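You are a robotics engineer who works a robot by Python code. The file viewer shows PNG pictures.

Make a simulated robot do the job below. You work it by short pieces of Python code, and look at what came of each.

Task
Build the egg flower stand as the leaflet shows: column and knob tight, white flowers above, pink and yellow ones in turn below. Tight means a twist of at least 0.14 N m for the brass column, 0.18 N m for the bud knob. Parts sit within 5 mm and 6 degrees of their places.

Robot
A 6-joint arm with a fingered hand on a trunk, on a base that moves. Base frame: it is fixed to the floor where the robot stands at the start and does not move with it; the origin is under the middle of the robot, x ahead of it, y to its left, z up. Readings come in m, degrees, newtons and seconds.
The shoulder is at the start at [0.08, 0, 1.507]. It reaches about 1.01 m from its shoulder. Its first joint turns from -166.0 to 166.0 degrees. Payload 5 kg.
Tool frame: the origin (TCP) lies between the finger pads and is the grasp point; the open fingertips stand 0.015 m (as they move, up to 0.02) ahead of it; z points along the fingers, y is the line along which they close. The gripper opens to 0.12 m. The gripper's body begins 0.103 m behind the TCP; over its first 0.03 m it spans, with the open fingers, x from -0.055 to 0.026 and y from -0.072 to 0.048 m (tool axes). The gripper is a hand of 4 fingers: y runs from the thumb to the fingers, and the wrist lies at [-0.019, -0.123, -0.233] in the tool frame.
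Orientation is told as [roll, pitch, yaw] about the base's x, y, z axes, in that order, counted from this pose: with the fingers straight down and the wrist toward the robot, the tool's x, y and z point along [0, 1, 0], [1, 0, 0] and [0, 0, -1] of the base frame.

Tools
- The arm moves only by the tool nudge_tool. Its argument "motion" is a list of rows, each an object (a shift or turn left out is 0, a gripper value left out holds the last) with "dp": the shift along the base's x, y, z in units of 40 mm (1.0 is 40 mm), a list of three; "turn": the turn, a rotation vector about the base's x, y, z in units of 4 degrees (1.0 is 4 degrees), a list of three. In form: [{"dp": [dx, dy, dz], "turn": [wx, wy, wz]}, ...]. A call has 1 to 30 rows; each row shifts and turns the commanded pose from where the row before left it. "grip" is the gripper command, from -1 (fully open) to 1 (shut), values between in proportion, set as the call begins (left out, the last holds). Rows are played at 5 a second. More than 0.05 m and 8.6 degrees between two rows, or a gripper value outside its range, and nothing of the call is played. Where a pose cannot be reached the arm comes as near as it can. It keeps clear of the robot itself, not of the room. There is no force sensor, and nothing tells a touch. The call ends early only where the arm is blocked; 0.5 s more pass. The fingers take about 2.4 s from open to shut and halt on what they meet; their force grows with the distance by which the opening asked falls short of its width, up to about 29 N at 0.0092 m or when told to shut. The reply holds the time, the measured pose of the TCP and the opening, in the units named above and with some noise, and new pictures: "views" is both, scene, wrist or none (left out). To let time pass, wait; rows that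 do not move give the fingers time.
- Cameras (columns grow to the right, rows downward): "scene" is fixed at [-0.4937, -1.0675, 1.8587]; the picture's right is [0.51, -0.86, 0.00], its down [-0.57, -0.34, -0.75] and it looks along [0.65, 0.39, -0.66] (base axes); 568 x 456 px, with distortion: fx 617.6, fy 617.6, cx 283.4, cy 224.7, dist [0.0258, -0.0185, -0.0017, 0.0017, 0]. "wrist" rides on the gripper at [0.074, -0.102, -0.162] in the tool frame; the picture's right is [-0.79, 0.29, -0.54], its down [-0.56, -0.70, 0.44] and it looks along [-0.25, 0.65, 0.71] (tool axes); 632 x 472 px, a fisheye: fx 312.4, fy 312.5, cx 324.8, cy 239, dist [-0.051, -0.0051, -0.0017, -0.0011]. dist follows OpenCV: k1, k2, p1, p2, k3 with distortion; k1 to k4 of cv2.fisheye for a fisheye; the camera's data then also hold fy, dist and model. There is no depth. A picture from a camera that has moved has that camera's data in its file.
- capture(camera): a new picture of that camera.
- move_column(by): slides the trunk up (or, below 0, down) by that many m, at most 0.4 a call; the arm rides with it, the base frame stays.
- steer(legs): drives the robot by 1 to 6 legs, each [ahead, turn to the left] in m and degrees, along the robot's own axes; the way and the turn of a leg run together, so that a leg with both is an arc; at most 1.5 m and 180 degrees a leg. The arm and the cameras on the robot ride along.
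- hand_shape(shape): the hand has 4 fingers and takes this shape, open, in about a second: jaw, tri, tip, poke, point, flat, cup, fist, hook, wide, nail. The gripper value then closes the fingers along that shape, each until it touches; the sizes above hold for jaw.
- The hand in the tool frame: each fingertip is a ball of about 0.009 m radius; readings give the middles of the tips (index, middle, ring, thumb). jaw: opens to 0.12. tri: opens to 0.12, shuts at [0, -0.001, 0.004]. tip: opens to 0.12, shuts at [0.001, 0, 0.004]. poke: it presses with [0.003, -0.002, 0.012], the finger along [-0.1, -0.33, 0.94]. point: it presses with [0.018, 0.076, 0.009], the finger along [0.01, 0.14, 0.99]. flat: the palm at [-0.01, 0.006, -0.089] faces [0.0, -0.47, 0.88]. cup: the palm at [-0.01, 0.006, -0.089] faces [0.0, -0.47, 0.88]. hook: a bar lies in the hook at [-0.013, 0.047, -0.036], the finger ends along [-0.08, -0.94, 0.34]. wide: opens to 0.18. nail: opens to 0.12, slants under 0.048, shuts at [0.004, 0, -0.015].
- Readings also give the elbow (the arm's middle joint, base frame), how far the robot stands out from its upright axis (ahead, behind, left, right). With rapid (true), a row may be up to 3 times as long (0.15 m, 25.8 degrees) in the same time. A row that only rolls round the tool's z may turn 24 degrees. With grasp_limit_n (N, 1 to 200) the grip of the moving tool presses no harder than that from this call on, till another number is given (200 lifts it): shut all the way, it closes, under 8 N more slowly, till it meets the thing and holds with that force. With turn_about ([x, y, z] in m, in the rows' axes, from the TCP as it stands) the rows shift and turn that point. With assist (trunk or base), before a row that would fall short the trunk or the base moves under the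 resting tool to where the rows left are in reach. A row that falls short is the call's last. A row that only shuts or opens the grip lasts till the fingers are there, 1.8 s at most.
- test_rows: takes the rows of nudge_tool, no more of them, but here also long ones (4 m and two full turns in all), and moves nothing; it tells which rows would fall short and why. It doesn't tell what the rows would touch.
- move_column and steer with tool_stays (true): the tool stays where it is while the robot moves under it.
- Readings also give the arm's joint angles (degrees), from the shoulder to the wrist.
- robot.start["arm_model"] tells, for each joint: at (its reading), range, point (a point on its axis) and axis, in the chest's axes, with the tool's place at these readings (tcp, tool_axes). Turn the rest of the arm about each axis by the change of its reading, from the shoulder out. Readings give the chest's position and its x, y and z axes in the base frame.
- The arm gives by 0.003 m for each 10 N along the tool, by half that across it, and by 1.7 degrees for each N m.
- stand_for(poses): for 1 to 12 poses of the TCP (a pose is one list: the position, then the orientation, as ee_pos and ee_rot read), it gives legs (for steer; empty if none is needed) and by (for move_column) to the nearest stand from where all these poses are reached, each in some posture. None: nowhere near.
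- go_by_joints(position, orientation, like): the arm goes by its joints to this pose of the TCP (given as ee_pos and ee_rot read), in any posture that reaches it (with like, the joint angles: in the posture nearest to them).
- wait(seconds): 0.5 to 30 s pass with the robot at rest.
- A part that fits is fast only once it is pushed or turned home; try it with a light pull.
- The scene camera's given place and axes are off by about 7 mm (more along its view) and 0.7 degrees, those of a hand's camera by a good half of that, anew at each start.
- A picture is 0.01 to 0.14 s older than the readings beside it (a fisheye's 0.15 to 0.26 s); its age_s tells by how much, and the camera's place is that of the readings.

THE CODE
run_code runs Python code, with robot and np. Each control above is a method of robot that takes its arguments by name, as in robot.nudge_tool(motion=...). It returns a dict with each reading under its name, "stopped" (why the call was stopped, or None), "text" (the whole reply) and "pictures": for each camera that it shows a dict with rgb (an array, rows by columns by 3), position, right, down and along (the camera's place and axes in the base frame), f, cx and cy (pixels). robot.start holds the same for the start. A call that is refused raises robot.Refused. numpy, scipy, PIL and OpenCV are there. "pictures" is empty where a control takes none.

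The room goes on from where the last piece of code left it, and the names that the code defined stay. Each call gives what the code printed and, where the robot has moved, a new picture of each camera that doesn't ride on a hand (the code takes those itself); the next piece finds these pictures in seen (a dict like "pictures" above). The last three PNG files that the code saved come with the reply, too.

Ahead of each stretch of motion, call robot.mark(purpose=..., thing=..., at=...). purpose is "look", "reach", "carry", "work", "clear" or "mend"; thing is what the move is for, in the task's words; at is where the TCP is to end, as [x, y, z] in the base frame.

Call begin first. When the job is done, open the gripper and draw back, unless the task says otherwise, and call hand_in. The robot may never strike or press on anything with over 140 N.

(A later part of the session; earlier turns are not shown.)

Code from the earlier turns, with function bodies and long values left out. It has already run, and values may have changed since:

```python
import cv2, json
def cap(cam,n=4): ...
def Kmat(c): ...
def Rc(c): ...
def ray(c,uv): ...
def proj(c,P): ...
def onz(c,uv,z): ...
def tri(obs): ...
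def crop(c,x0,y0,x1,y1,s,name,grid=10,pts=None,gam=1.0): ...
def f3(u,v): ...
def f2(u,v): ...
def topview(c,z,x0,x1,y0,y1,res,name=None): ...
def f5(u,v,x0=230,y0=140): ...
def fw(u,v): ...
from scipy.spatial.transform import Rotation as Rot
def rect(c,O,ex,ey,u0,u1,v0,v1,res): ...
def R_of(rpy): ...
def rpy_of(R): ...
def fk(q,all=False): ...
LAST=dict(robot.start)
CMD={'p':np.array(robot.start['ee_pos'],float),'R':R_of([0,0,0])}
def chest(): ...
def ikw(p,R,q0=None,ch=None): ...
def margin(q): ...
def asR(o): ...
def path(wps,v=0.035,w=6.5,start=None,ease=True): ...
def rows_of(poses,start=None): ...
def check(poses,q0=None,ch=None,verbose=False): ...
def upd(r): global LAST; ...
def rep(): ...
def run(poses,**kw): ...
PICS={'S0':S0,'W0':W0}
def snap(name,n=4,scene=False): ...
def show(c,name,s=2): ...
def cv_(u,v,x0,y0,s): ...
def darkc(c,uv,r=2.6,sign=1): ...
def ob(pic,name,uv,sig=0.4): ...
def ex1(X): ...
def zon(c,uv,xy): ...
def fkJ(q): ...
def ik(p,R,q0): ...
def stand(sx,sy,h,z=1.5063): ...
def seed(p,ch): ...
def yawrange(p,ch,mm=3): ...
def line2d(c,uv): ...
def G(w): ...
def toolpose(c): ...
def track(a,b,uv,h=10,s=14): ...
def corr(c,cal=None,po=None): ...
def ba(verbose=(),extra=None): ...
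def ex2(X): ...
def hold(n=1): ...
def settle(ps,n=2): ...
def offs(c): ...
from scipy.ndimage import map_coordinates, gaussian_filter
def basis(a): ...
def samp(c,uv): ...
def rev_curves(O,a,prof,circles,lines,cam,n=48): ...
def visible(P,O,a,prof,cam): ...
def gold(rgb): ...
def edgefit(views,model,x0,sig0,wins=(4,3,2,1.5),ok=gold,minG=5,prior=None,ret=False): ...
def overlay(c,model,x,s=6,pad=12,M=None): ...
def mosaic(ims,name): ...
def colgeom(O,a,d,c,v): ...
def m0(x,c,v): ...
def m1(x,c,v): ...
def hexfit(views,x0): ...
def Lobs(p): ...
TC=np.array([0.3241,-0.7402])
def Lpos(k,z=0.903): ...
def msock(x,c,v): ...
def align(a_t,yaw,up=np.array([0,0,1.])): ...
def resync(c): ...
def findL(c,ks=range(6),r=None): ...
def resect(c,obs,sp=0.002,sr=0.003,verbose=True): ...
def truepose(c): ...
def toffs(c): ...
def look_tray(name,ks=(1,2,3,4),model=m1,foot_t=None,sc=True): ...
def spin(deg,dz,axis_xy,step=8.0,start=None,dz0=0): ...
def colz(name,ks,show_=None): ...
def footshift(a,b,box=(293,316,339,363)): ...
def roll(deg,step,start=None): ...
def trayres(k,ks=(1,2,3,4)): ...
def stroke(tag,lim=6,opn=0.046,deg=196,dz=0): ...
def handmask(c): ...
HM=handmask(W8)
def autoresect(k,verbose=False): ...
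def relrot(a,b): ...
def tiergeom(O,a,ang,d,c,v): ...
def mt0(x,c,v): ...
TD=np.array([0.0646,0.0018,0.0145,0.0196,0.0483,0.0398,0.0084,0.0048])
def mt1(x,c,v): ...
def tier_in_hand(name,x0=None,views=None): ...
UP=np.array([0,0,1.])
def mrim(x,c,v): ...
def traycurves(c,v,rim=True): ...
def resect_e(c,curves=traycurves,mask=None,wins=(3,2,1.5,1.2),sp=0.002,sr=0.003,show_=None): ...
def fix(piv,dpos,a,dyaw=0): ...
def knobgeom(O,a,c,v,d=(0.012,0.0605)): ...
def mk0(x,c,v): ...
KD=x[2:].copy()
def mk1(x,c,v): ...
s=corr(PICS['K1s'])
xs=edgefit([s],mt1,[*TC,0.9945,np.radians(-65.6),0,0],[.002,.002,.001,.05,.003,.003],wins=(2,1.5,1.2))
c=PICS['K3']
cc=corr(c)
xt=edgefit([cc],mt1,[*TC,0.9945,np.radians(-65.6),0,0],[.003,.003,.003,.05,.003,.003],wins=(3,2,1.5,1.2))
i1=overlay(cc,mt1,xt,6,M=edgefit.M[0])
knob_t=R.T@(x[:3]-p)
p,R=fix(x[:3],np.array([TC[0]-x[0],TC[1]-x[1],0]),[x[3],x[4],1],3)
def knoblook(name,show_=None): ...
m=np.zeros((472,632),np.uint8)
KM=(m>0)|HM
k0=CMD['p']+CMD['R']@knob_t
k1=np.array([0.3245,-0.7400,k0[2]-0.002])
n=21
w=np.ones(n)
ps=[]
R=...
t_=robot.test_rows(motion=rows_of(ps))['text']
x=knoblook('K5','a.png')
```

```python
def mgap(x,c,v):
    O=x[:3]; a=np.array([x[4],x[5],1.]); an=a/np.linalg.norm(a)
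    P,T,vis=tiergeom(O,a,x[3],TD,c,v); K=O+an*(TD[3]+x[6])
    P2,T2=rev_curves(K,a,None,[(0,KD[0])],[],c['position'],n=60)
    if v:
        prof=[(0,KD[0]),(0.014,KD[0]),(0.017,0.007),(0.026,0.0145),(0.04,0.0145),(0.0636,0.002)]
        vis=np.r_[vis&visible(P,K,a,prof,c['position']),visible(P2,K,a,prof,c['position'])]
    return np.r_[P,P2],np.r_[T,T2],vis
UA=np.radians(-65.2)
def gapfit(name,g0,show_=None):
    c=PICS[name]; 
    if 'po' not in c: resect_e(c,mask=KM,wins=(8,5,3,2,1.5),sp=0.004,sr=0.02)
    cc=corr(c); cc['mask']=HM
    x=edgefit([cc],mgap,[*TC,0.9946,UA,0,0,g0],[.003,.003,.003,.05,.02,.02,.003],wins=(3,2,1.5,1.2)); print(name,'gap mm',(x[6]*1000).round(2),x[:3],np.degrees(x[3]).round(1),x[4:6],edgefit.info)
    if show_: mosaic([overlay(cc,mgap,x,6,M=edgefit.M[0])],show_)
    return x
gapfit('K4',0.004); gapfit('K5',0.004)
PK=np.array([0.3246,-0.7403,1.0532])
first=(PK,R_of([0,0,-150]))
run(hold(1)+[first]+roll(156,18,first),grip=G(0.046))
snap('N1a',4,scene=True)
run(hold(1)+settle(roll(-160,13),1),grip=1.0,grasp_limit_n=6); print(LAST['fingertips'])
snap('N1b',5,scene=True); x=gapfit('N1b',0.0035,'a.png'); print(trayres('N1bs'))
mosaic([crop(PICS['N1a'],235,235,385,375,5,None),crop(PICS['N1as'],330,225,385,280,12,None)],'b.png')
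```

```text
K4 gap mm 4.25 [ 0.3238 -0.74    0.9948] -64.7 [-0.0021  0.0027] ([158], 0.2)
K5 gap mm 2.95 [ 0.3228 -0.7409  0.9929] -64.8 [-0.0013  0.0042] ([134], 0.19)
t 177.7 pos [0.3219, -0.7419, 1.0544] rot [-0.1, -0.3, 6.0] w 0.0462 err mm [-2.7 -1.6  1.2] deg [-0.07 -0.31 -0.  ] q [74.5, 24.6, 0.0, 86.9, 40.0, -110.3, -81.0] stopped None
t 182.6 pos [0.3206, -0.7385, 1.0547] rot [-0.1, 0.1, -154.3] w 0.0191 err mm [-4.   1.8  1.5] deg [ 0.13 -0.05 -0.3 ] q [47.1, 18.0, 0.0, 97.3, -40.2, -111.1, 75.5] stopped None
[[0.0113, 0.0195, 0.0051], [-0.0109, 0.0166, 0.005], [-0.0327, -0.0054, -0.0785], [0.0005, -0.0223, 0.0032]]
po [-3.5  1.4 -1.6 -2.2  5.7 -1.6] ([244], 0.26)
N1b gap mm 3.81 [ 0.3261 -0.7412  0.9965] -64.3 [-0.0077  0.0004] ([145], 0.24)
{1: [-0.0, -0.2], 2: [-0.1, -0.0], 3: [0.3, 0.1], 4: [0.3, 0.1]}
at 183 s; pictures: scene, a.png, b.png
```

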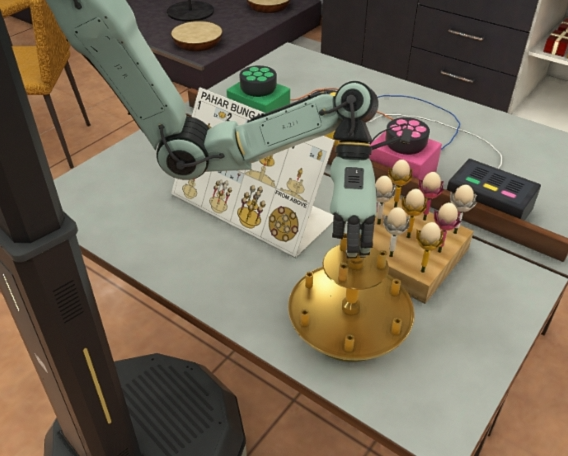

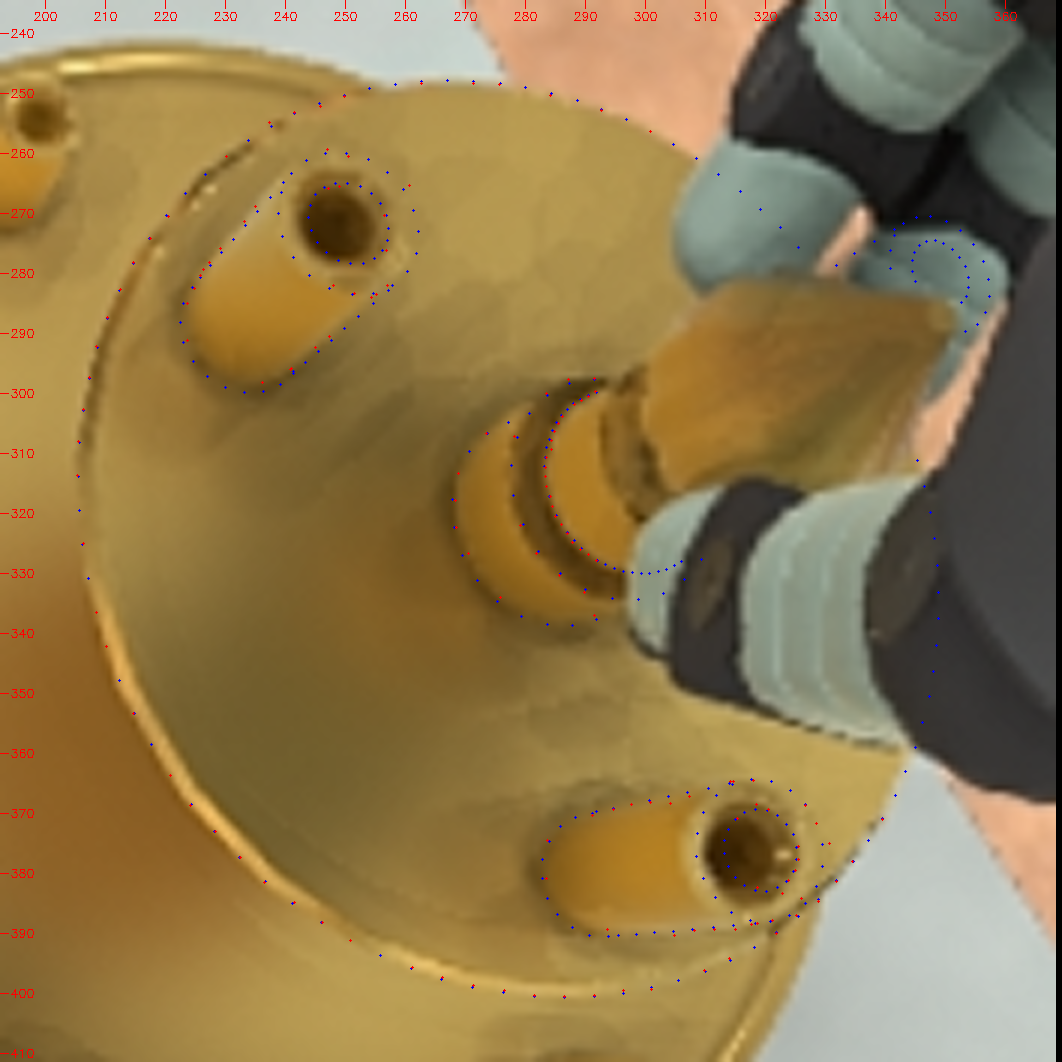

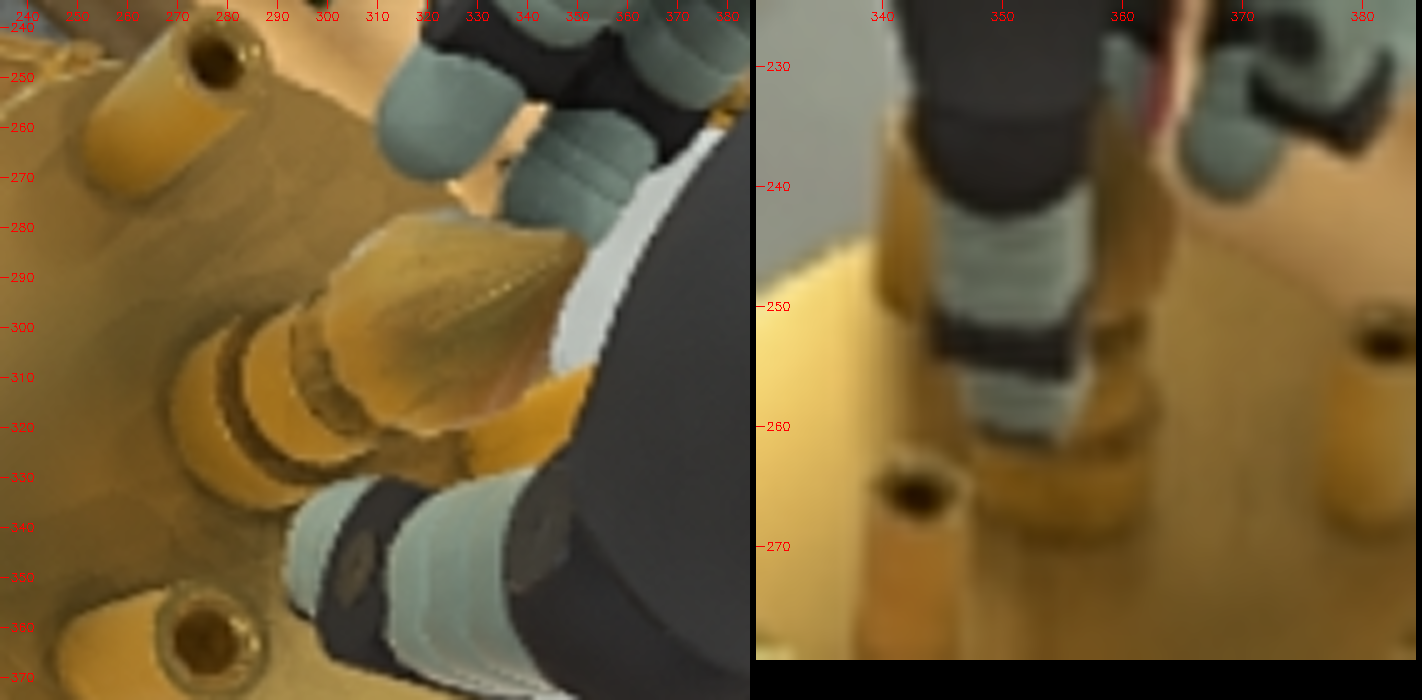

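```python
def mt2(x,c,v):
    i=c['idx']; d=np.r_[TD[0],x[:7]]; y=x[7+4*i:11+4*i]
    return tiergeom(y[:3],UP,y[3],d,c,v)
V=[];x0=[0.002,0.0145,0.0196,0.0483,0.037,0.0084,0.0045];sg=[.001,.001,.002,.002,.003,.001,.001]
for i,(k,pos) in enumerate([('U1',[0.4747,0.0442,0.801,0.2374]),('U2',[0.4777,0.0436,0.8018,0.239]),('K1s',[*TC,0.9946,UA]),('K3',[*TC,0.9946,UA]),('K4',[*TC,0.9946,UA]),('K5',[*TC,0.9946,UA])]):
    cc=corr(PICS[k]); cc['idx']=i; cc['mask']=HM if k[0]=='K' and k[-1]!='s' else None; V.append(cc); x0+=pos; sg+=[.002,.002,.002,.03]
x=edgefit(V,mt2,x0,sg,wins=(2.5,1.5,1.2)); print(x[:7],x[7:].reshape(-1,4),edgefit.info)
TD=np.r_[TD[0],x[:7]]
mosaic([overlay(V[i],mt2,x,s_,M=edgefit.M[i]) for i,s_ in ((2,8),(5,5))],'a.png')
def band(name):
    c=PICS[name]; g=c['f32'][:,:,0]; out=[]
    for ang in np.radians(np.arange(135,186,5)):
        d=np.array([np.cos(ang),np.sin(ang)]); r=np.arange(11,27,0.1); uv=np.array([299.5,313.5])+r[:,None]*d
        I=gaussian_filter(map_coordinates(g,[uv[:,1],uv[:,0]],order=3),5); dI=np.gradient(I); j=I[20:-30].argmin()+20
        a=dI[:j].argmin(); b=j+dI[j:].argmax(); out.append(r[b]-r[a])
    return np.median(out).round(2),np.mean(out).round(2)
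for k in ('K4','K5','N1a','N1b'): print(k,band(k))
```

```text
[0.0021 0.0144 0.0198 0.0485 0.0378 0.0085 0.0043] [[ 0.4748  0.0441  0.8007  0.236 ]
 [ 0.4777  0.0436  0.8017  0.2387]
 [ 0.3236 -0.7412  0.9951 -1.138 ]
 [ 0.3237 -0.74    0.9948 -1.1336]
 [ 0.3238 -0.7401  0.9946 -1.1344]
 [ 0.3256 -0.7414  0.9954 -1.1396]] ([198, 199, 241, 157, 147, 157], 0.18)
K4 (np.float64(5.5), np.float64(5.55))
K5 (np.float64(6.6), np.float64(6.47))
N1a (np.float64(5.4), np.float64(5.4))
N1b (np.float64(6.1), np.float64(5.71))
at 183 s; pictures: a.png
```

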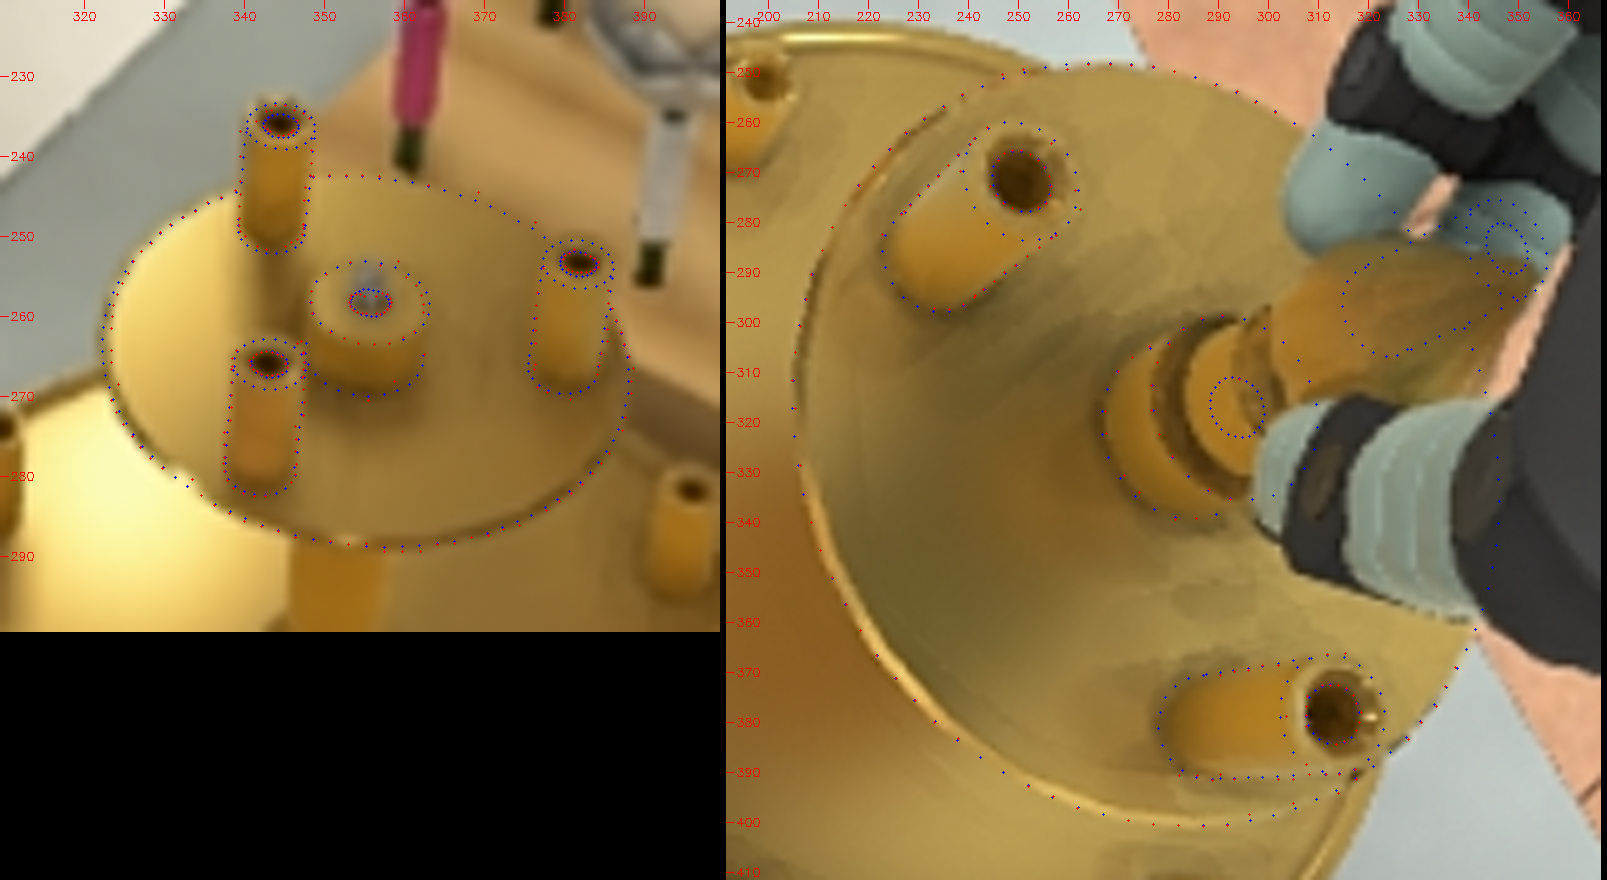

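```python
def tierres(k):
    s=PICS[k]; return (darkc(s,(343,266),2.6)-U_ref[0]).round(2),(darkc(s,(382,253.3),2.6)-U_ref[1]).round(2)
U_ref=[darkc(PICS['K1s'],(343,266),2.6),darkc(PICS['K1s'],(382,253.3),2.6)]
NK=1
def kstroke(tag,lim=6,deg=160,dz=-0.0005):
    st=(CMD['p']+[0,0,dz],CMD['R'])
    run([st]+roll(deg,18,st),grip=G(0.046))
    snap(tag+'a',3)
    run(hold(1)+settle(roll(-deg,13),1),grip=1.0,grasp_limit_n=lim); print(LAST['fingertips'])
    snap(tag+'b',5,scene=True)
    tr=trayres(tag+'bs'); ti=tierres(tag+'bs'); print(tag,'band',band(tag+'a'),band(tag+'b'),tr,ti)
    return np.abs(np.array(list(tr.values()))).max()>0.8 or np.abs(ti).max()>0.6
for i in range(4):
    NK+=1; tag='N%d'%NK
    if kstroke(tag): break
mosaic([crop(PICS[k],255,265,365,355,5,None) for k in ('N1b',tag+'a',tag+'b')],'b.png')
```

```text
t 186.4 pos [0.3221, -0.7402, 1.0545] rot [-0.2, -0.2, 6.0] w 0.046 err mm [-2.5  0.1  1.8] deg [-0.18 -0.22 -0.  ] q [74.5, 24.4, 0.0, 87.1, 39.9, -110.3, -81.0] stopped None
t 191.0 pos [0.3205, -0.7394, 1.0537] rot [0.3, 0.0, -154.1] w 0.0199 err mm [-4.1  0.9  1. ] deg [-0.27 -0.13 -0.1 ] q [47.2, 17.7, 0.0, 97.5, -40.1, -110.8, 75.6] stopped None
[[0.0104, 0.0172, 0.0045], [-0.0127, 0.0157, 0.0049], [-0.0332, -0.0047, -0.0771], [-0.0014, -0.023, 0.0024]]
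N2 band (np.float64(5.1), np.float64(4.95)) (np.float64(5.8), np.float64(5.89)) {1: [0.0, -0.2], 2: [-0.1, -0.1], 3: [0.3, 0.0], 4: [0.4, 0.1]} (array([0.12, 0.02]), array([0.1 , 0.05]))
t 195.1 pos [0.3224, -0.7416, 1.0529] rot [0.0, 0.1, 6.1] w 0.0453 err mm [-2.2 -1.3  0.7] deg [-0.01  0.1   0.1 ] q [74.3, 24.6, 0.0, 86.9, 39.7, -110.4, -81.1] stopped None
t 199.7 pos [0.3225, -0.7397, 1.0559] rot [0.1, 0.2, -154.0] w 0.0194 err mm [-2.1  0.6  3.7] deg [-0.   -0.22 -0.  ] q [47.1, 17.8, 0.0, 97.5, -40.0, -110.8, 75.5] stopped None
[[0.011, 0.0193, 0.003], [-0.0109, 0.0178, 0.0054], [-0.0337, -0.0047, -0.0767], [-0.0009, -0.0219, 0.0037]]
N3 band (np.float64(4.8), np.float64(4.67)) (np.float64(5.3), np.float64(5.36)) {1: [0.0, -0.2], 2: [-0.1, -0.1], 3: [0.3, 0.1], 4: [0.4, 0.1]} (array([0.24, 0.07]), array([0.19, 0.01]))
t 203.4 pos [0.3209, -0.7403, 1.0538] rot [-0.1, 0.1, 6.1] w 0.0461 err mm [-3.7  0.   2.1] deg [-0.11  0.09  0.1 ] q [74.4, 24.4, 0.0, 87.2, 39.6, -110.4, -81.1] stopped None
t 207.9 pos [0.3224, -0.7382, 1.0535] rot [0.1, -0.1, -154.1] w 0.0201 err mm [-2.2  2.1  1.8] deg [-0.13  0.05 -0.1 ] q [46.9, 17.8, 0.0, 97.2, -40.2, -110.8, 75.7] stopped None
[[0.0112, 0.0187, 0.0041], [-0.0114, 0.017, 0.0038], [-0.0321, -0.0053, -0.077], [-0.0007, -0.0203, 0.0037]]
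N4 band (np.float64(4.1), np.float64(4.16)) (np.float64(4.9), np.float64(4.91)) {1: [0.0, -0.3], 2: [-0.1, -0.1], 3: [0.3, 0.1], 4: [0.4, 0.1]} (array([0.21, 0.05]), array([ 0.17, -0.01]))
t 211.9 pos [0.3223, -0.7416, 1.0532] rot [-0.1, 0.1, 6.2] w 0.0445 err mm [-2.3 -1.3  2. ] deg [-0.11  0.09  0.2 ] q [74.3, 24.4, 0.0, 87.0, 39.5, -110.2, -81.1] stopped None
t 216.2 pos [0.32, -0.7401, 1.0533] rot [0.1, -0.1, -154.1] w 0.0209 err mm [-4.6  0.2  2.1] deg [-0.13  0.05 -0.1 ] q [47.0, 17.6, 0.0, 97.3, -40.2, -110.6, 75.6] stopped None
[[0.0103, 0.0178, 0.0039], [-0.0111, 0.0158, 0.0045], [-0.0332, -0.0056, -0.0781], [0.0004, -0.022, 0.0032]]
N5 band (np.float64(3.8), np.float64(3.86)) (np.float64(4.7), np.float64(4.73)) {1: [-0.0, -0.2], 2: [-0.0, -0.1], 3: [0.3, 0.1], 4: [0.4, 0.1]} (array([0.2 , 0.07]), array([0.15, 0.08]))
at 216 s; pictures: scene, b.png
```

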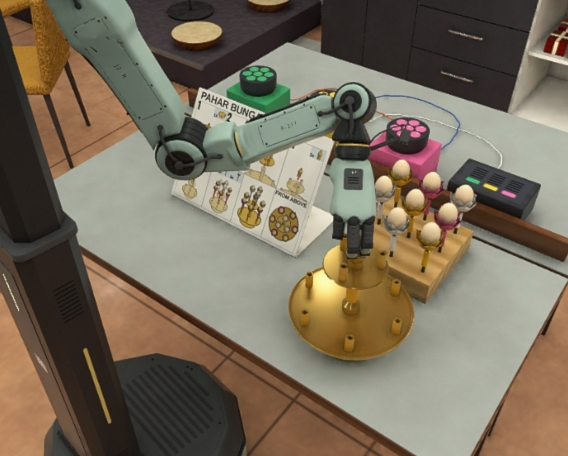

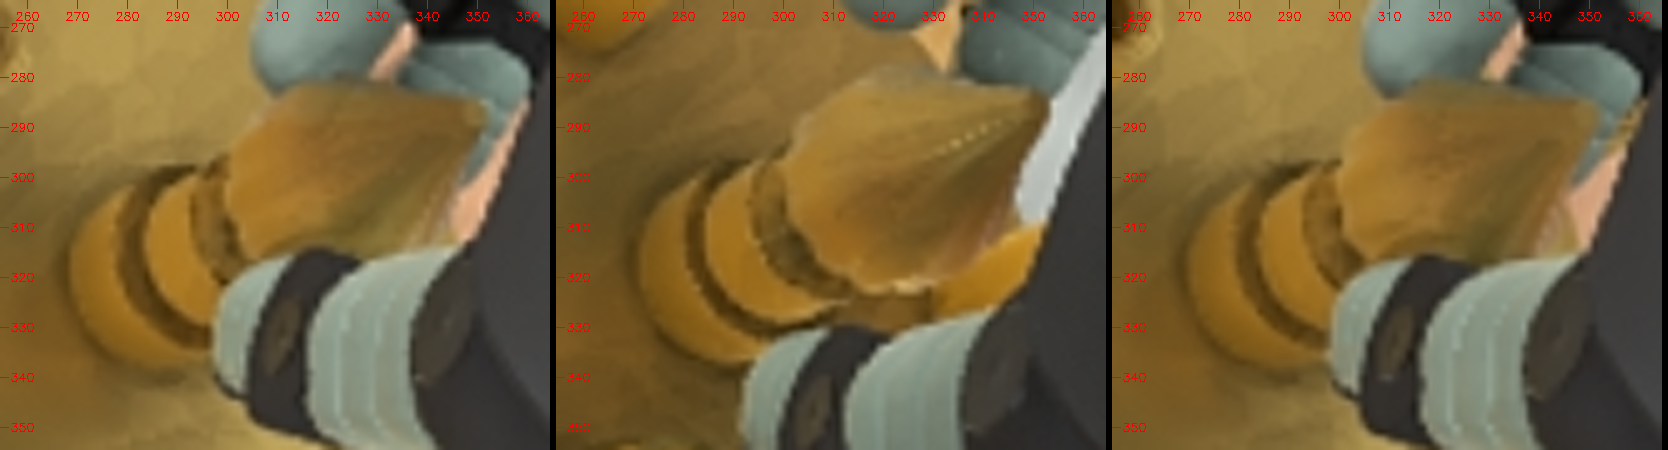

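```python
for i in range(2):
    NK+=1; tag='N%d'%NK
    bad=kstroke(tag)
    if bad: break
for k in ['N%db'%i for i in range(2,NK+1)]:
    resect_e(PICS[k],mask=KM,wins=(8,5,3,2,1.5),sp=0.004,sr=0.02); print(k,toffs(PICS[k]))
mosaic([crop(PICS[k],255,265,365,355,5,None) for k in ('N5b',tag+'a',tag+'b')],'b.png')
```

```text
t 220.1 pos [0.3218, -0.7403, 1.0532] rot [-0.6, 0.0, 6.2] w 0.047 err mm [-2.8  0.   2.5] deg [-0.6  -0.06  0.2 ] q [74.4, 24.1, 0.0, 87.4, 39.7, -110.0, -81.4] stopped None
t 224.5 pos [0.3212, -0.7382, 1.052] rot [0.3, 0.0, -154.0] w 0.0211 err mm [-3.4  2.1  1.3] deg [-0.27 -0.13  0.  ] q [47.1, 17.5, 0.0, 97.7, -40.0, -110.6, 75.7] stopped None
[[0.0106, 0.0182, 0.0043], [-0.012, 0.0161, 0.0039], [-0.0324, -0.0043, -0.0784], [0.0, -0.0214, 0.003]]
N6 band (np.float64(3.6), np.float64(3.53)) (np.float64(4.3), np.float64(4.34)) {1: [-0.0, -0.2], 2: [-0.0, -0.1], 3: [0.3, 0.1], 4: [0.4, 0.1]} (array([0.18, 0.05]), array([ 0.15, -0.03]))
t 228.5 pos [0.3217, -0.7414, 1.0517] rot [0.0, -0.1, 6.1] w 0.0454 err mm [-2.9 -1.1  1.5] deg [ 0.01 -0.1   0.1 ] q [74.4, 24.5, 0.0, 86.5, 39.7, -110.0, -81.4] stopped None
t 233.1 pos [0.3221, -0.7386, 1.0519] rot [0.2, 0.0, -154.1] w 0.021 err mm [-2.5  1.7  1.7] deg [-0.18 -0.09 -0.1 ] q [47.2, 17.6, 0.0, 97.3, -39.9, -110.6, 75.8] stopped None
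[[0.011, 0.0186, 0.0051], [-0.0123, 0.0171, 0.0053], [-0.0338, -0.005, -0.0777], [-0.0001, -0.0214, 0.0028]]
N7 band (np.float64(3.4), np.float64(3.3)) (np.float64(4.1), np.float64(4.11)) {1: [-0.0, -0.2], 2: [-0.0, -0.1], 3: [0.3, 0.1], 4: [0.4, 0.1]} (array([0.17, 0.09]), array([0.15, 0.01]))
po [ -0.8   5.   -1.6  25.9 -18.2 -34.9] ([247], 0.22)
N2b (array([-0.0006, -0.0007, -0.0001]), array([-0.0551,  0.0442,  2.5286]))
po [ -0.9   5.9  -0.9  25.7 -12.8 -40.3] ([259], 0.22)
N3b (array([ 0.0006, -0.0009,  0.0003]), array([0.2205, 0.1272, 2.8623]))
po [ -4.6   1.8  -1.    5.4   6.2 -10.4] ([241], 0.19)
N4b (array([0.0008, 0.0004, 0.0008]), array([0.1344, 0.6174, 0.3514]))
po [  1.8   8.1  -1.8  40.7 -31.4 -55. ] ([254], 0.24)
N5b (array([ 0.    , -0.0004,  0.    ]), array([-0.1789,  0.234 ,  4.3761]))
po [ -1.6   3.4  -0.7  11.2  -3.7 -11.8] ([248], 0.19)
N6b (array([-0.0005,  0.0009,  0.0008]), array([-0.3638,  0.0394,  0.8442]))
po [ -1.9   3.9  -1.7  14.8  -4.4 -25.3] ([254], 0.2)
N7b (array([-0.0006,  0.0003, -0.0001]), array([0.2465, 0.2488, 1.5185]))
at 233 s; pictures: scene, b.png
```

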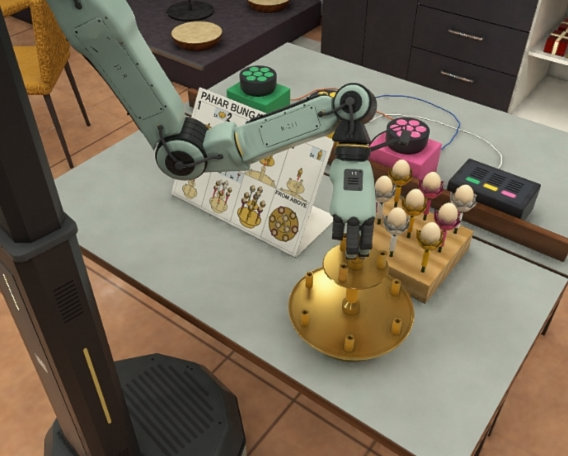

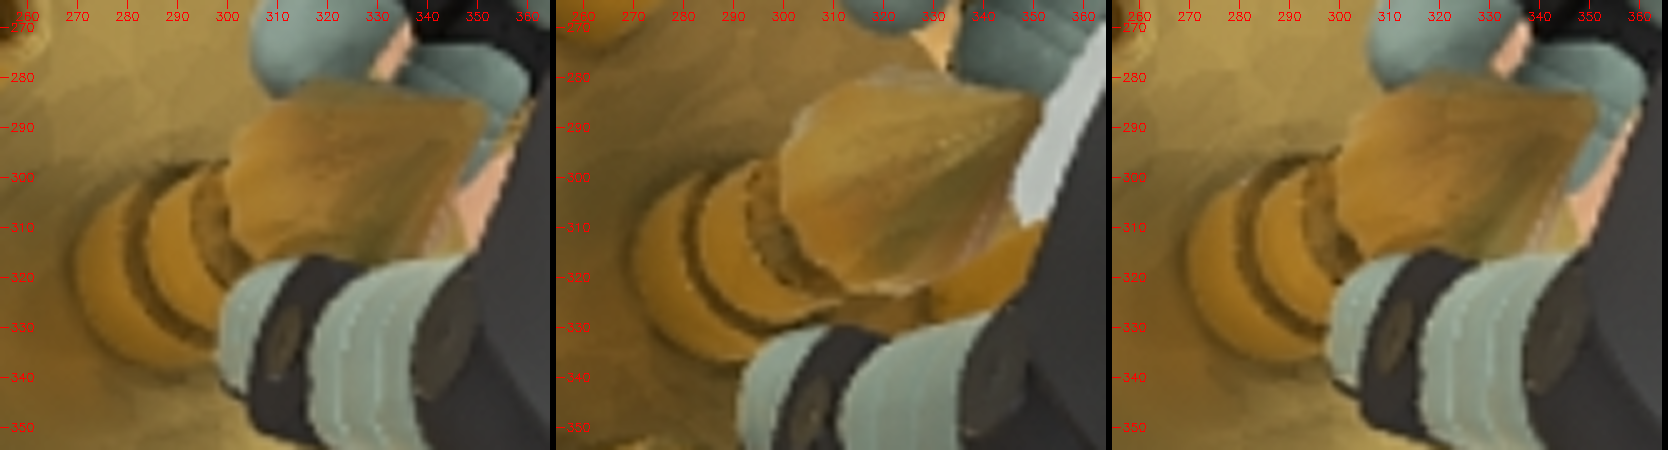

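```python
def kstroke(tag,lim=6,deg=160,dz=-0.0005):
    st=(CMD['p']+[0,0,dz],CMD['R'])
    run([st]+roll(deg,18,st),grip=G(0.046))
    snap(tag+'a',3)
    run(hold(1)+settle(roll(-deg,13),3),grip=1.0,grasp_limit_n=lim); print(LAST['fingertips'])
    snap(tag+'b',5,scene=True)
    tr=trayres(tag+'bs'); ti=tierres(tag+'bs'); print(tag,'band',band(tag+'a'),band(tag+'b'),tr,ti)
    resect_e(PICS[tag+'b'],mask=KM,wins=(5,3,2,1.5),sp=0.003,sr=0.01); print(toffs(PICS[tag+'b']),offs(PICS[tag+'b']))
NK+=1; tag='N%d'%NK; kstroke(tag)
mosaic([crop(PICS[k],255,265,365,355,5,None) for k in ('N7b',tag+'a',tag+'b')],'b.png')
```

```text
t 236.9 pos [0.3234, -0.7406, 1.0517] rot [-0.4, 0.0, 6.0] w 0.0457 err mm [-1.2 -0.3  2. ] deg [-0.4  -0.04  0.  ] q [74.4, 24.1, 0.0, 87.1, 39.6, -109.9, -81.3] stopped None
t 242.1 pos [0.3217, -0.7409, 1.0521] rot [0.2, -0.2, -154.2] w 0.0208 err mm [-2.9 -0.6  2.4] deg [-0.27  0.09 -0.2 ] q [47.0, 17.7, 0.0, 97.1, -40.3, -110.6, 76.1] stopped None
[[0.0105, 0.0186, 0.004], [-0.0121, 0.0172, 0.0028], [-0.033, -0.0052, -0.0784], [-0.0008, -0.0223, 0.0021]]
N8 band (np.float64(2.8), np.float64(2.86)) (np.float64(3.9), np.float64(3.85)) {1: [0.0, -0.2], 2: [-0.0, -0.1], 3: [0.3, 0.1], 4: [0.4, 0.1]} (array([0.15, 0.03]), array([ 0.17, -0.07]))
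po [-4.6  0.2  0.4 -1.4  6.6 -2.2] ([249], 0.23)
(array([-0.0002, -0.0002,  0.0007]), array([-0.1871,  0.4913, -0.3892])) (array([-0.0021,  0.0013,  0.0028]), array([-0.4703,  0.2235, -0.2684]))
at 242 s; pictures: scene, b.png
```

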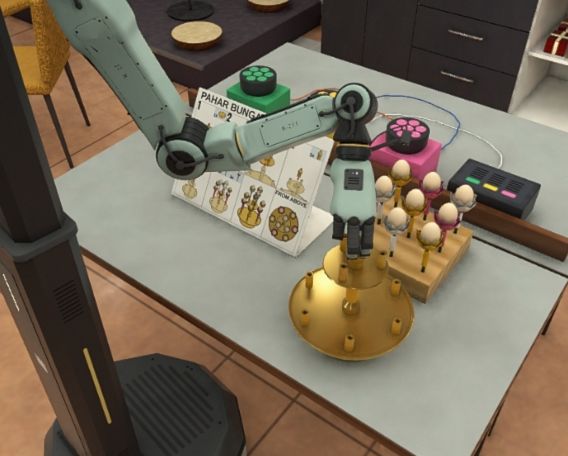

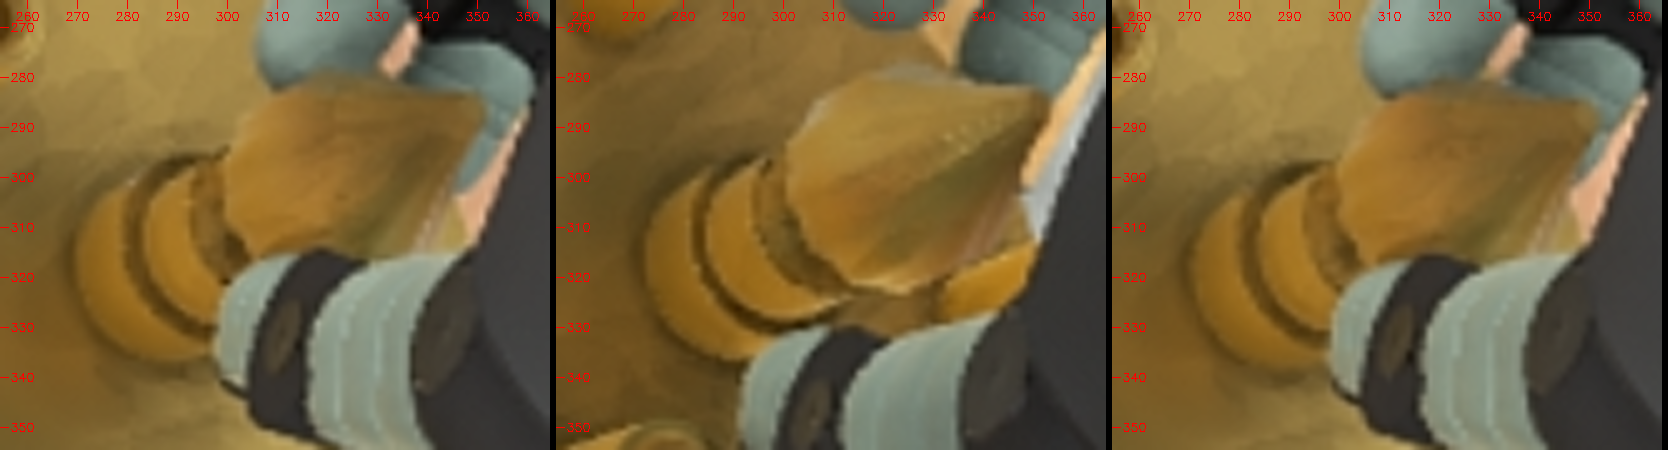

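```python
run(hold(1)+roll(160,18),grip=G(0.046))
run(hold(4),grip=1.0,grasp_limit_n=16); print(LAST['fingertips'])
NT=0
def kstep(deg):
    global NT
    NT+=1; tag='KT%d'%NT
    if deg: run(settle(roll(-deg,8),2))
    c=snap(tag,5,scene=True); tr=trayres(tag+'s'); 
    resect_e(c,mask=KM,wins=(5,3,2,1.5),sp=0.003,sr=0.01); a,b=toffs(c); 
    cc=corr(c); cc['mask']=HM; x=edgefit([cc],mt1,[*TC,0.9947,UA,0,0],[.003,.003,.003,.1,.01,.01],wins=(5,3,2,1.2))
    print(tag,LAST['fingertips'],'true',(a*1000).round(1),b.round(2),'reading',offs(c)[1].round(2),'tier',np.degrees(x[3]).round(1),tr); return tag
t0=kstep(0); t1=kstep(32)
mosaic([crop(PICS[k],255,265,365,355,5,None) for k in (t0,t1)],'b.png')
```

```text
t 246.2 pos [0.3228, -0.7399, 1.0502] rot [-0.4, 0.0, 6.1] w 0.0459 err mm [-1.8  0.4  0.5] deg [-0.4  -0.04  0.1 ] q [74.2, 24.2, 0.0, 86.9, 39.5, -109.7, -81.4] stopped None
t 248.5 pos [0.3224, -0.7402, 1.05] rot [-0.2, -0.1, 5.9] w 0.0197 err mm [-2.2  0.1  0.3] deg [-0.19 -0.12 -0.1 ] q [74.3, 24.1, 0.0, 87.0, 39.6, -109.8, -81.2] stopped None
[[0.0123, 0.0166, 0.0053], [-0.011, 0.016, 0.0051], [-0.0334, -0.0075, -0.0729], [-0.0001, -0.0227, 0.003]]
po [-2.2  0.4  1.2 -0.4  4.2 -2.6] ([226], 0.25)
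KT1 [[0.0123, 0.0166, 0.0053], [-0.011, 0.016, 0.0051], [-0.0334, -0.0075, -0.0729], [-0.0001, -0.0227, 0.003]] true [-0.2  0.3 -0.6] [-0.43 -0.08 -0.09] reading [-0.17  0.02 -0.07] tier -65.2 {1: [-0.0, -0.2], 2: [-0.0, -0.0], 3: [0.3, 0.1], 4: [0.4, 0.1]}
t 250.4 pos [0.3223, -0.7412, 1.051] rot [0.1, -0.1, -26.0] w 0.0184 err mm [-2.3 -0.9  1.3] deg [ 0.05 -0.13  0.  ] q [74.3, 15.0, 0.0, 100.9, 33.0, -96.3, -53.9] stopped None
po [-1.2  2.1 -0.1  3.5  2.4  2.7] ([238], 0.21)
KT2 [[0.0123, 0.0166, 0.0053], [-0.0116, 0.0161, 0.0055], [-0.0323, -0.0052, -0.078], [-0.0001, -0.0227, 0.003]] true [-1.5  0.3 -0.4] [ 0.13 -0.46  0.01] reading [ 0.2  -0.19  0.08] tier -65.4 {1: [-0.0, -0.1], 2: [-0.0, -0.1], 3: [0.3, 0.1], 4: [0.4, 0.1]}
at 250 s; pictures: scene, b.png
```

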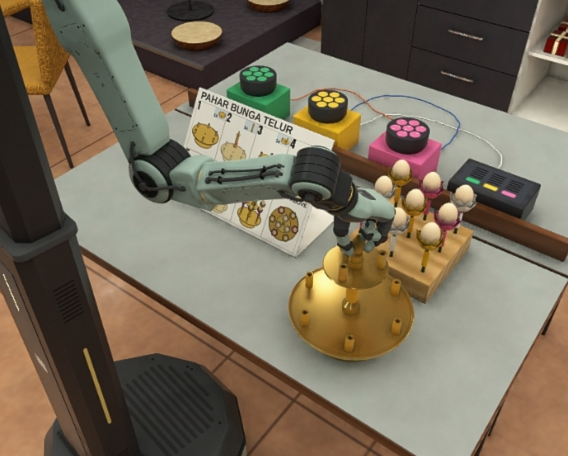

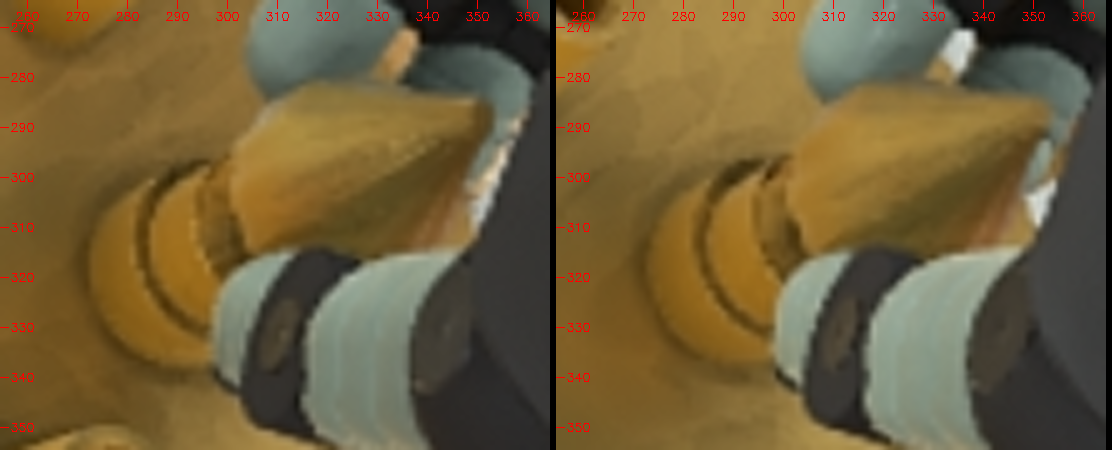

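```python
tags=[t1]
for i in range(4):
    tags.append(kstep(32)); c=PICS[tags[-1]]
    tip=np.array(LAST['fingertips'])
    if abs(tip[3,0])>0.0016 or abs(tip[0,1]-tip[1,1])>0.003 or offs(c)[1][2]>0.28 or np.abs(np.array(list(trayres(tags[-1]+'s').values()))).max()>0.8: break
mosaic([crop(PICS[k],265,265,365,355,4,None) for k in tags],'b.png')
```

```text
t 252.7 pos [0.3226, -0.7413, 1.0512] rot [-0.3, -0.1, -58.0] w 0.0173 err mm [-2.  -1.   1.5] deg [-0.24  0.2  -0.  ] q [68.6, 7.7, 0.0, 111.1, 15.1, -84.7, -22.7] stopped None
po [-1.   0.3  0.4 -2.6  1.7 -0.1] ([206], 0.27)
KT3 [[0.0123, 0.0166, 0.0053], [-0.0116, 0.0161, 0.0055], [-0.0323, -0.0052, -0.078], [-0.0013, -0.022, 0.0041]] true [-0.1 -0.2 -0.2] [-0.09  0.26  0.01] reading [-0.08  0.13  0.13] tier -65.5 {1: [0.0, -0.3], 2: [-0.0, -0.0], 3: [0.3, 0.1], 4: [0.4, 0.1]}
t 254.2 pos [0.3221, -0.7413, 1.051] rot [0.2, -0.1, -89.9] w 0.0178 err mm [-2.5 -1.   1.3] deg [-0.1 -0.2  0.1] q [59.4, 5.4, 0.0, 113.9, -9.1, -83.2, 13.4] stopped None
po [-2.   0.6 -0.2 -0.9  5.   2.1] ([238], 0.23)
KT4 [[0.0117, 0.0164, 0.0041], [-0.0117, 0.0157, 0.0049], [-0.0323, -0.0052, -0.078], [-0.0012, -0.0224, 0.0029]] true [-0.3  0.3  0.2] [-0.3  -0.11 -0.04] reading [-0.15 -0.25  0.21] tier -66.2 {1: [0.0, -0.2], 2: [-0.0, -0.1], 3: [0.3, 0.1], 4: [0.4, 0.1]}
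t 256.0 pos [0.3218, -0.7409, 1.0512] rot [0.2, -0.3, -121.7] w 0.0171 err mm [-2.8 -0.6  1.5] deg [-0.36 -0.01  0.3 ] q [50.7, 9.3, 0.0, 108.8, -30.0, -94.2, 47.1] stopped None
po [-1.5 -0.9  0.7 -4.5  0.6 -0.9] ([197], 0.29)
KT5 [[0.0122, 0.0159, 0.0048], [-0.0118, 0.0157, 0.0055], [-0.0323, -0.0052, -0.078], [-0.0026, -0.0211, 0.003]] true [-0.9 -0.7  0. ] [-0.11 -0.05  0.18] reading [-0.34 -0.06  0.29] tier -66.5 {1: [0.1, -0.2], 2: [-0.1, -0.1], 3: [0.3, 0.1], 4: [0.4, 0.1]}
at 256 s; pictures: scene, b.png
```

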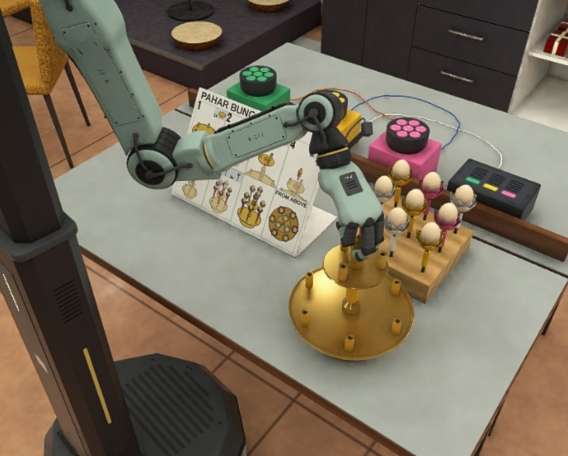

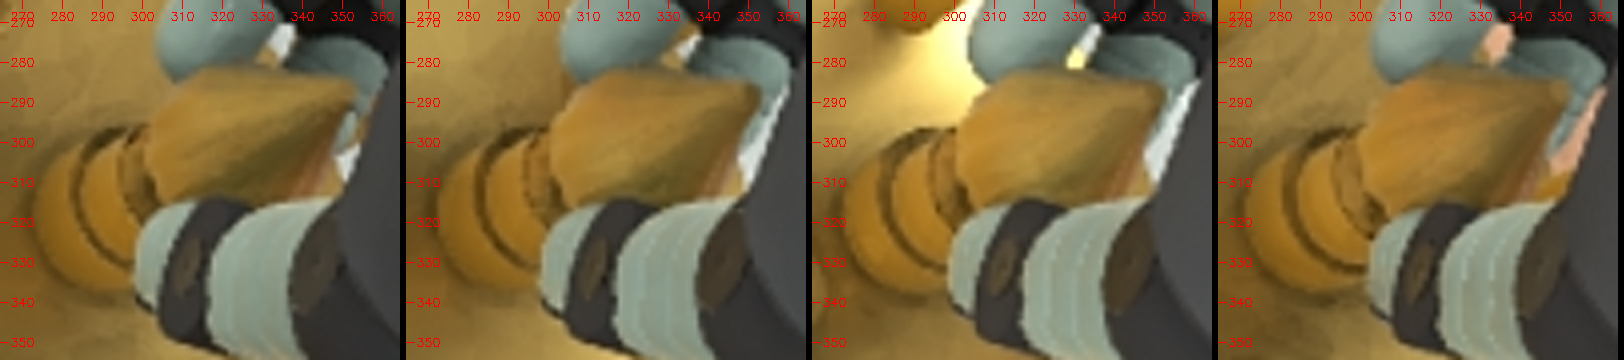

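```python
tags=[tags[-1],kstep(24)]
print(tierres(tags[0]+'s'),tierres(tags[1]+'s'))
mosaic([crop(PICS[k],255,255,375,365,6,None) for k in tags],'b.png')
```

```text
t 257.7 pos [0.3232, -0.7421, 1.0524] rot [0.0, -0.2, -146.0] w 0.0173 err mm [-1.4 -1.8  2.7] deg [-0.11  0.17 -0.  ] q [47.3, 15.6, 0.0, 100.3, -38.8, -106.6, 68.9] stopped None
po [-3.5  1.5 -0.4  0.5  4.1 -1.5] ([252], 0.24)
KT6 [[0.0107, 0.0144, 0.0045], [-0.0109, 0.0186, 0.0049], [-0.0323, -0.0052, -0.078], [0.006, -0.0205, 0.0039]] true [ 1.5 -2.2  0.9] [-0.04  0.34  0.02] reading [-0.14  0.11  0.05] tier -64.8 {1: [0.0, -0.2], 2: [-0.1, -0.1], 3: [0.3, 0.1], 4: [0.4, 0.1]}
(array([-0.43, -0.05]), array([0.24, 0.36])) (array([-0.59, -0.34]), array([-0.14,  0.22]))
at 258 s; pictures: scene, b.png
```

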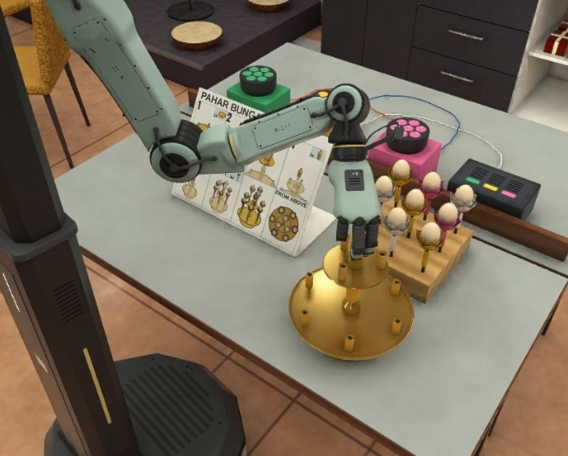

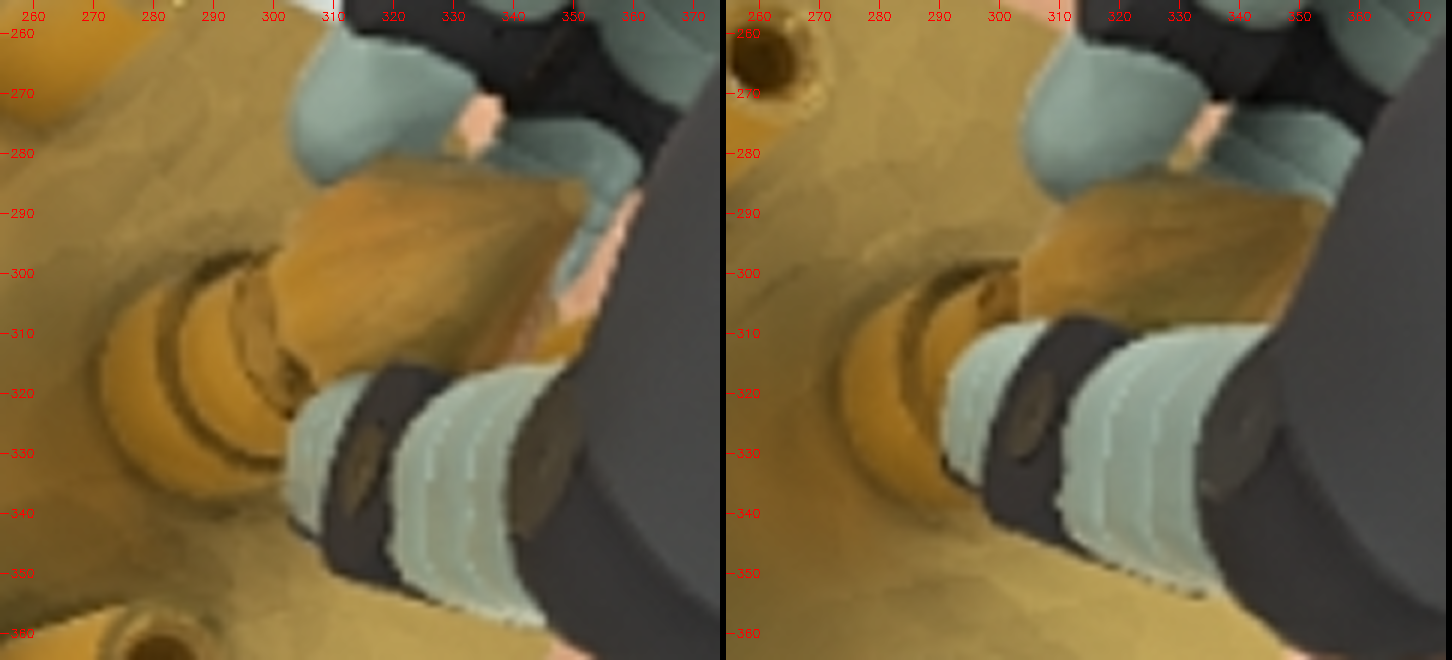

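```python
run(hold(5),grip=G(0.046))
snap('KR1',5,scene=True); print('turn of hand on release',relrot('KT6','KR1'))
def tierscene(k):
    s=PICS[k]; cs=corr(s); out=[]
    for uv in [(343,266),(382,253.3)]:
        P=onz(cs,darkc(s,uv,2.6),1.0327); out.append(P[:2])
    d=out[1]-out[0]; return np.degrees(np.arctan2(d[1],d[0])).round(2),((out[0]+out[1])/2).round(4)
for k in ('K1s','N8bs','KT1s','KT3s','KT4s','KT5s','KT6s','KR1s'): print(k,tierscene(k))
mosaic([crop(PICS[k],255,255,375,365,6,None) for k in ('KT6','KR1')],'b.png')
```

```text
t 260.4 pos [0.3221, -0.7404, 1.0544] rot [-0.1, -0.2, -146.0] w 0.046 err mm [-2.5 -0.1  4.7] deg [-0.03  0.22 -0.  ] q [47.4, 15.6, 0.0, 100.4, -38.8, -106.7, 68.7] stopped None
turn of hand on release (array([ 0.1272,  0.0864, -0.114 ]), 121, np.float64(0.060068963613984505))
K1s (np.float64(-35.4), array([ 0.3103, -0.7609]))
N8bs (np.float64(-35.25), array([ 0.3105, -0.7612]))
KT1s (np.float64(-35.4), array([ 0.3102, -0.7611]))
KT3s (np.float64(-34.83), array([ 0.3105, -0.7609]))
KT4s (np.float64(-35.95), array([ 0.3098, -0.7606]))
KT5s (np.float64(-36.4), array([ 0.3098, -0.761 ]))
KT6s (np.float64(-36.53), array([ 0.31  , -0.7603]))
KR1s (np.float64(-36.49), array([ 0.31  , -0.7605]))
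at 260 s; pictures: scene, b.png
```

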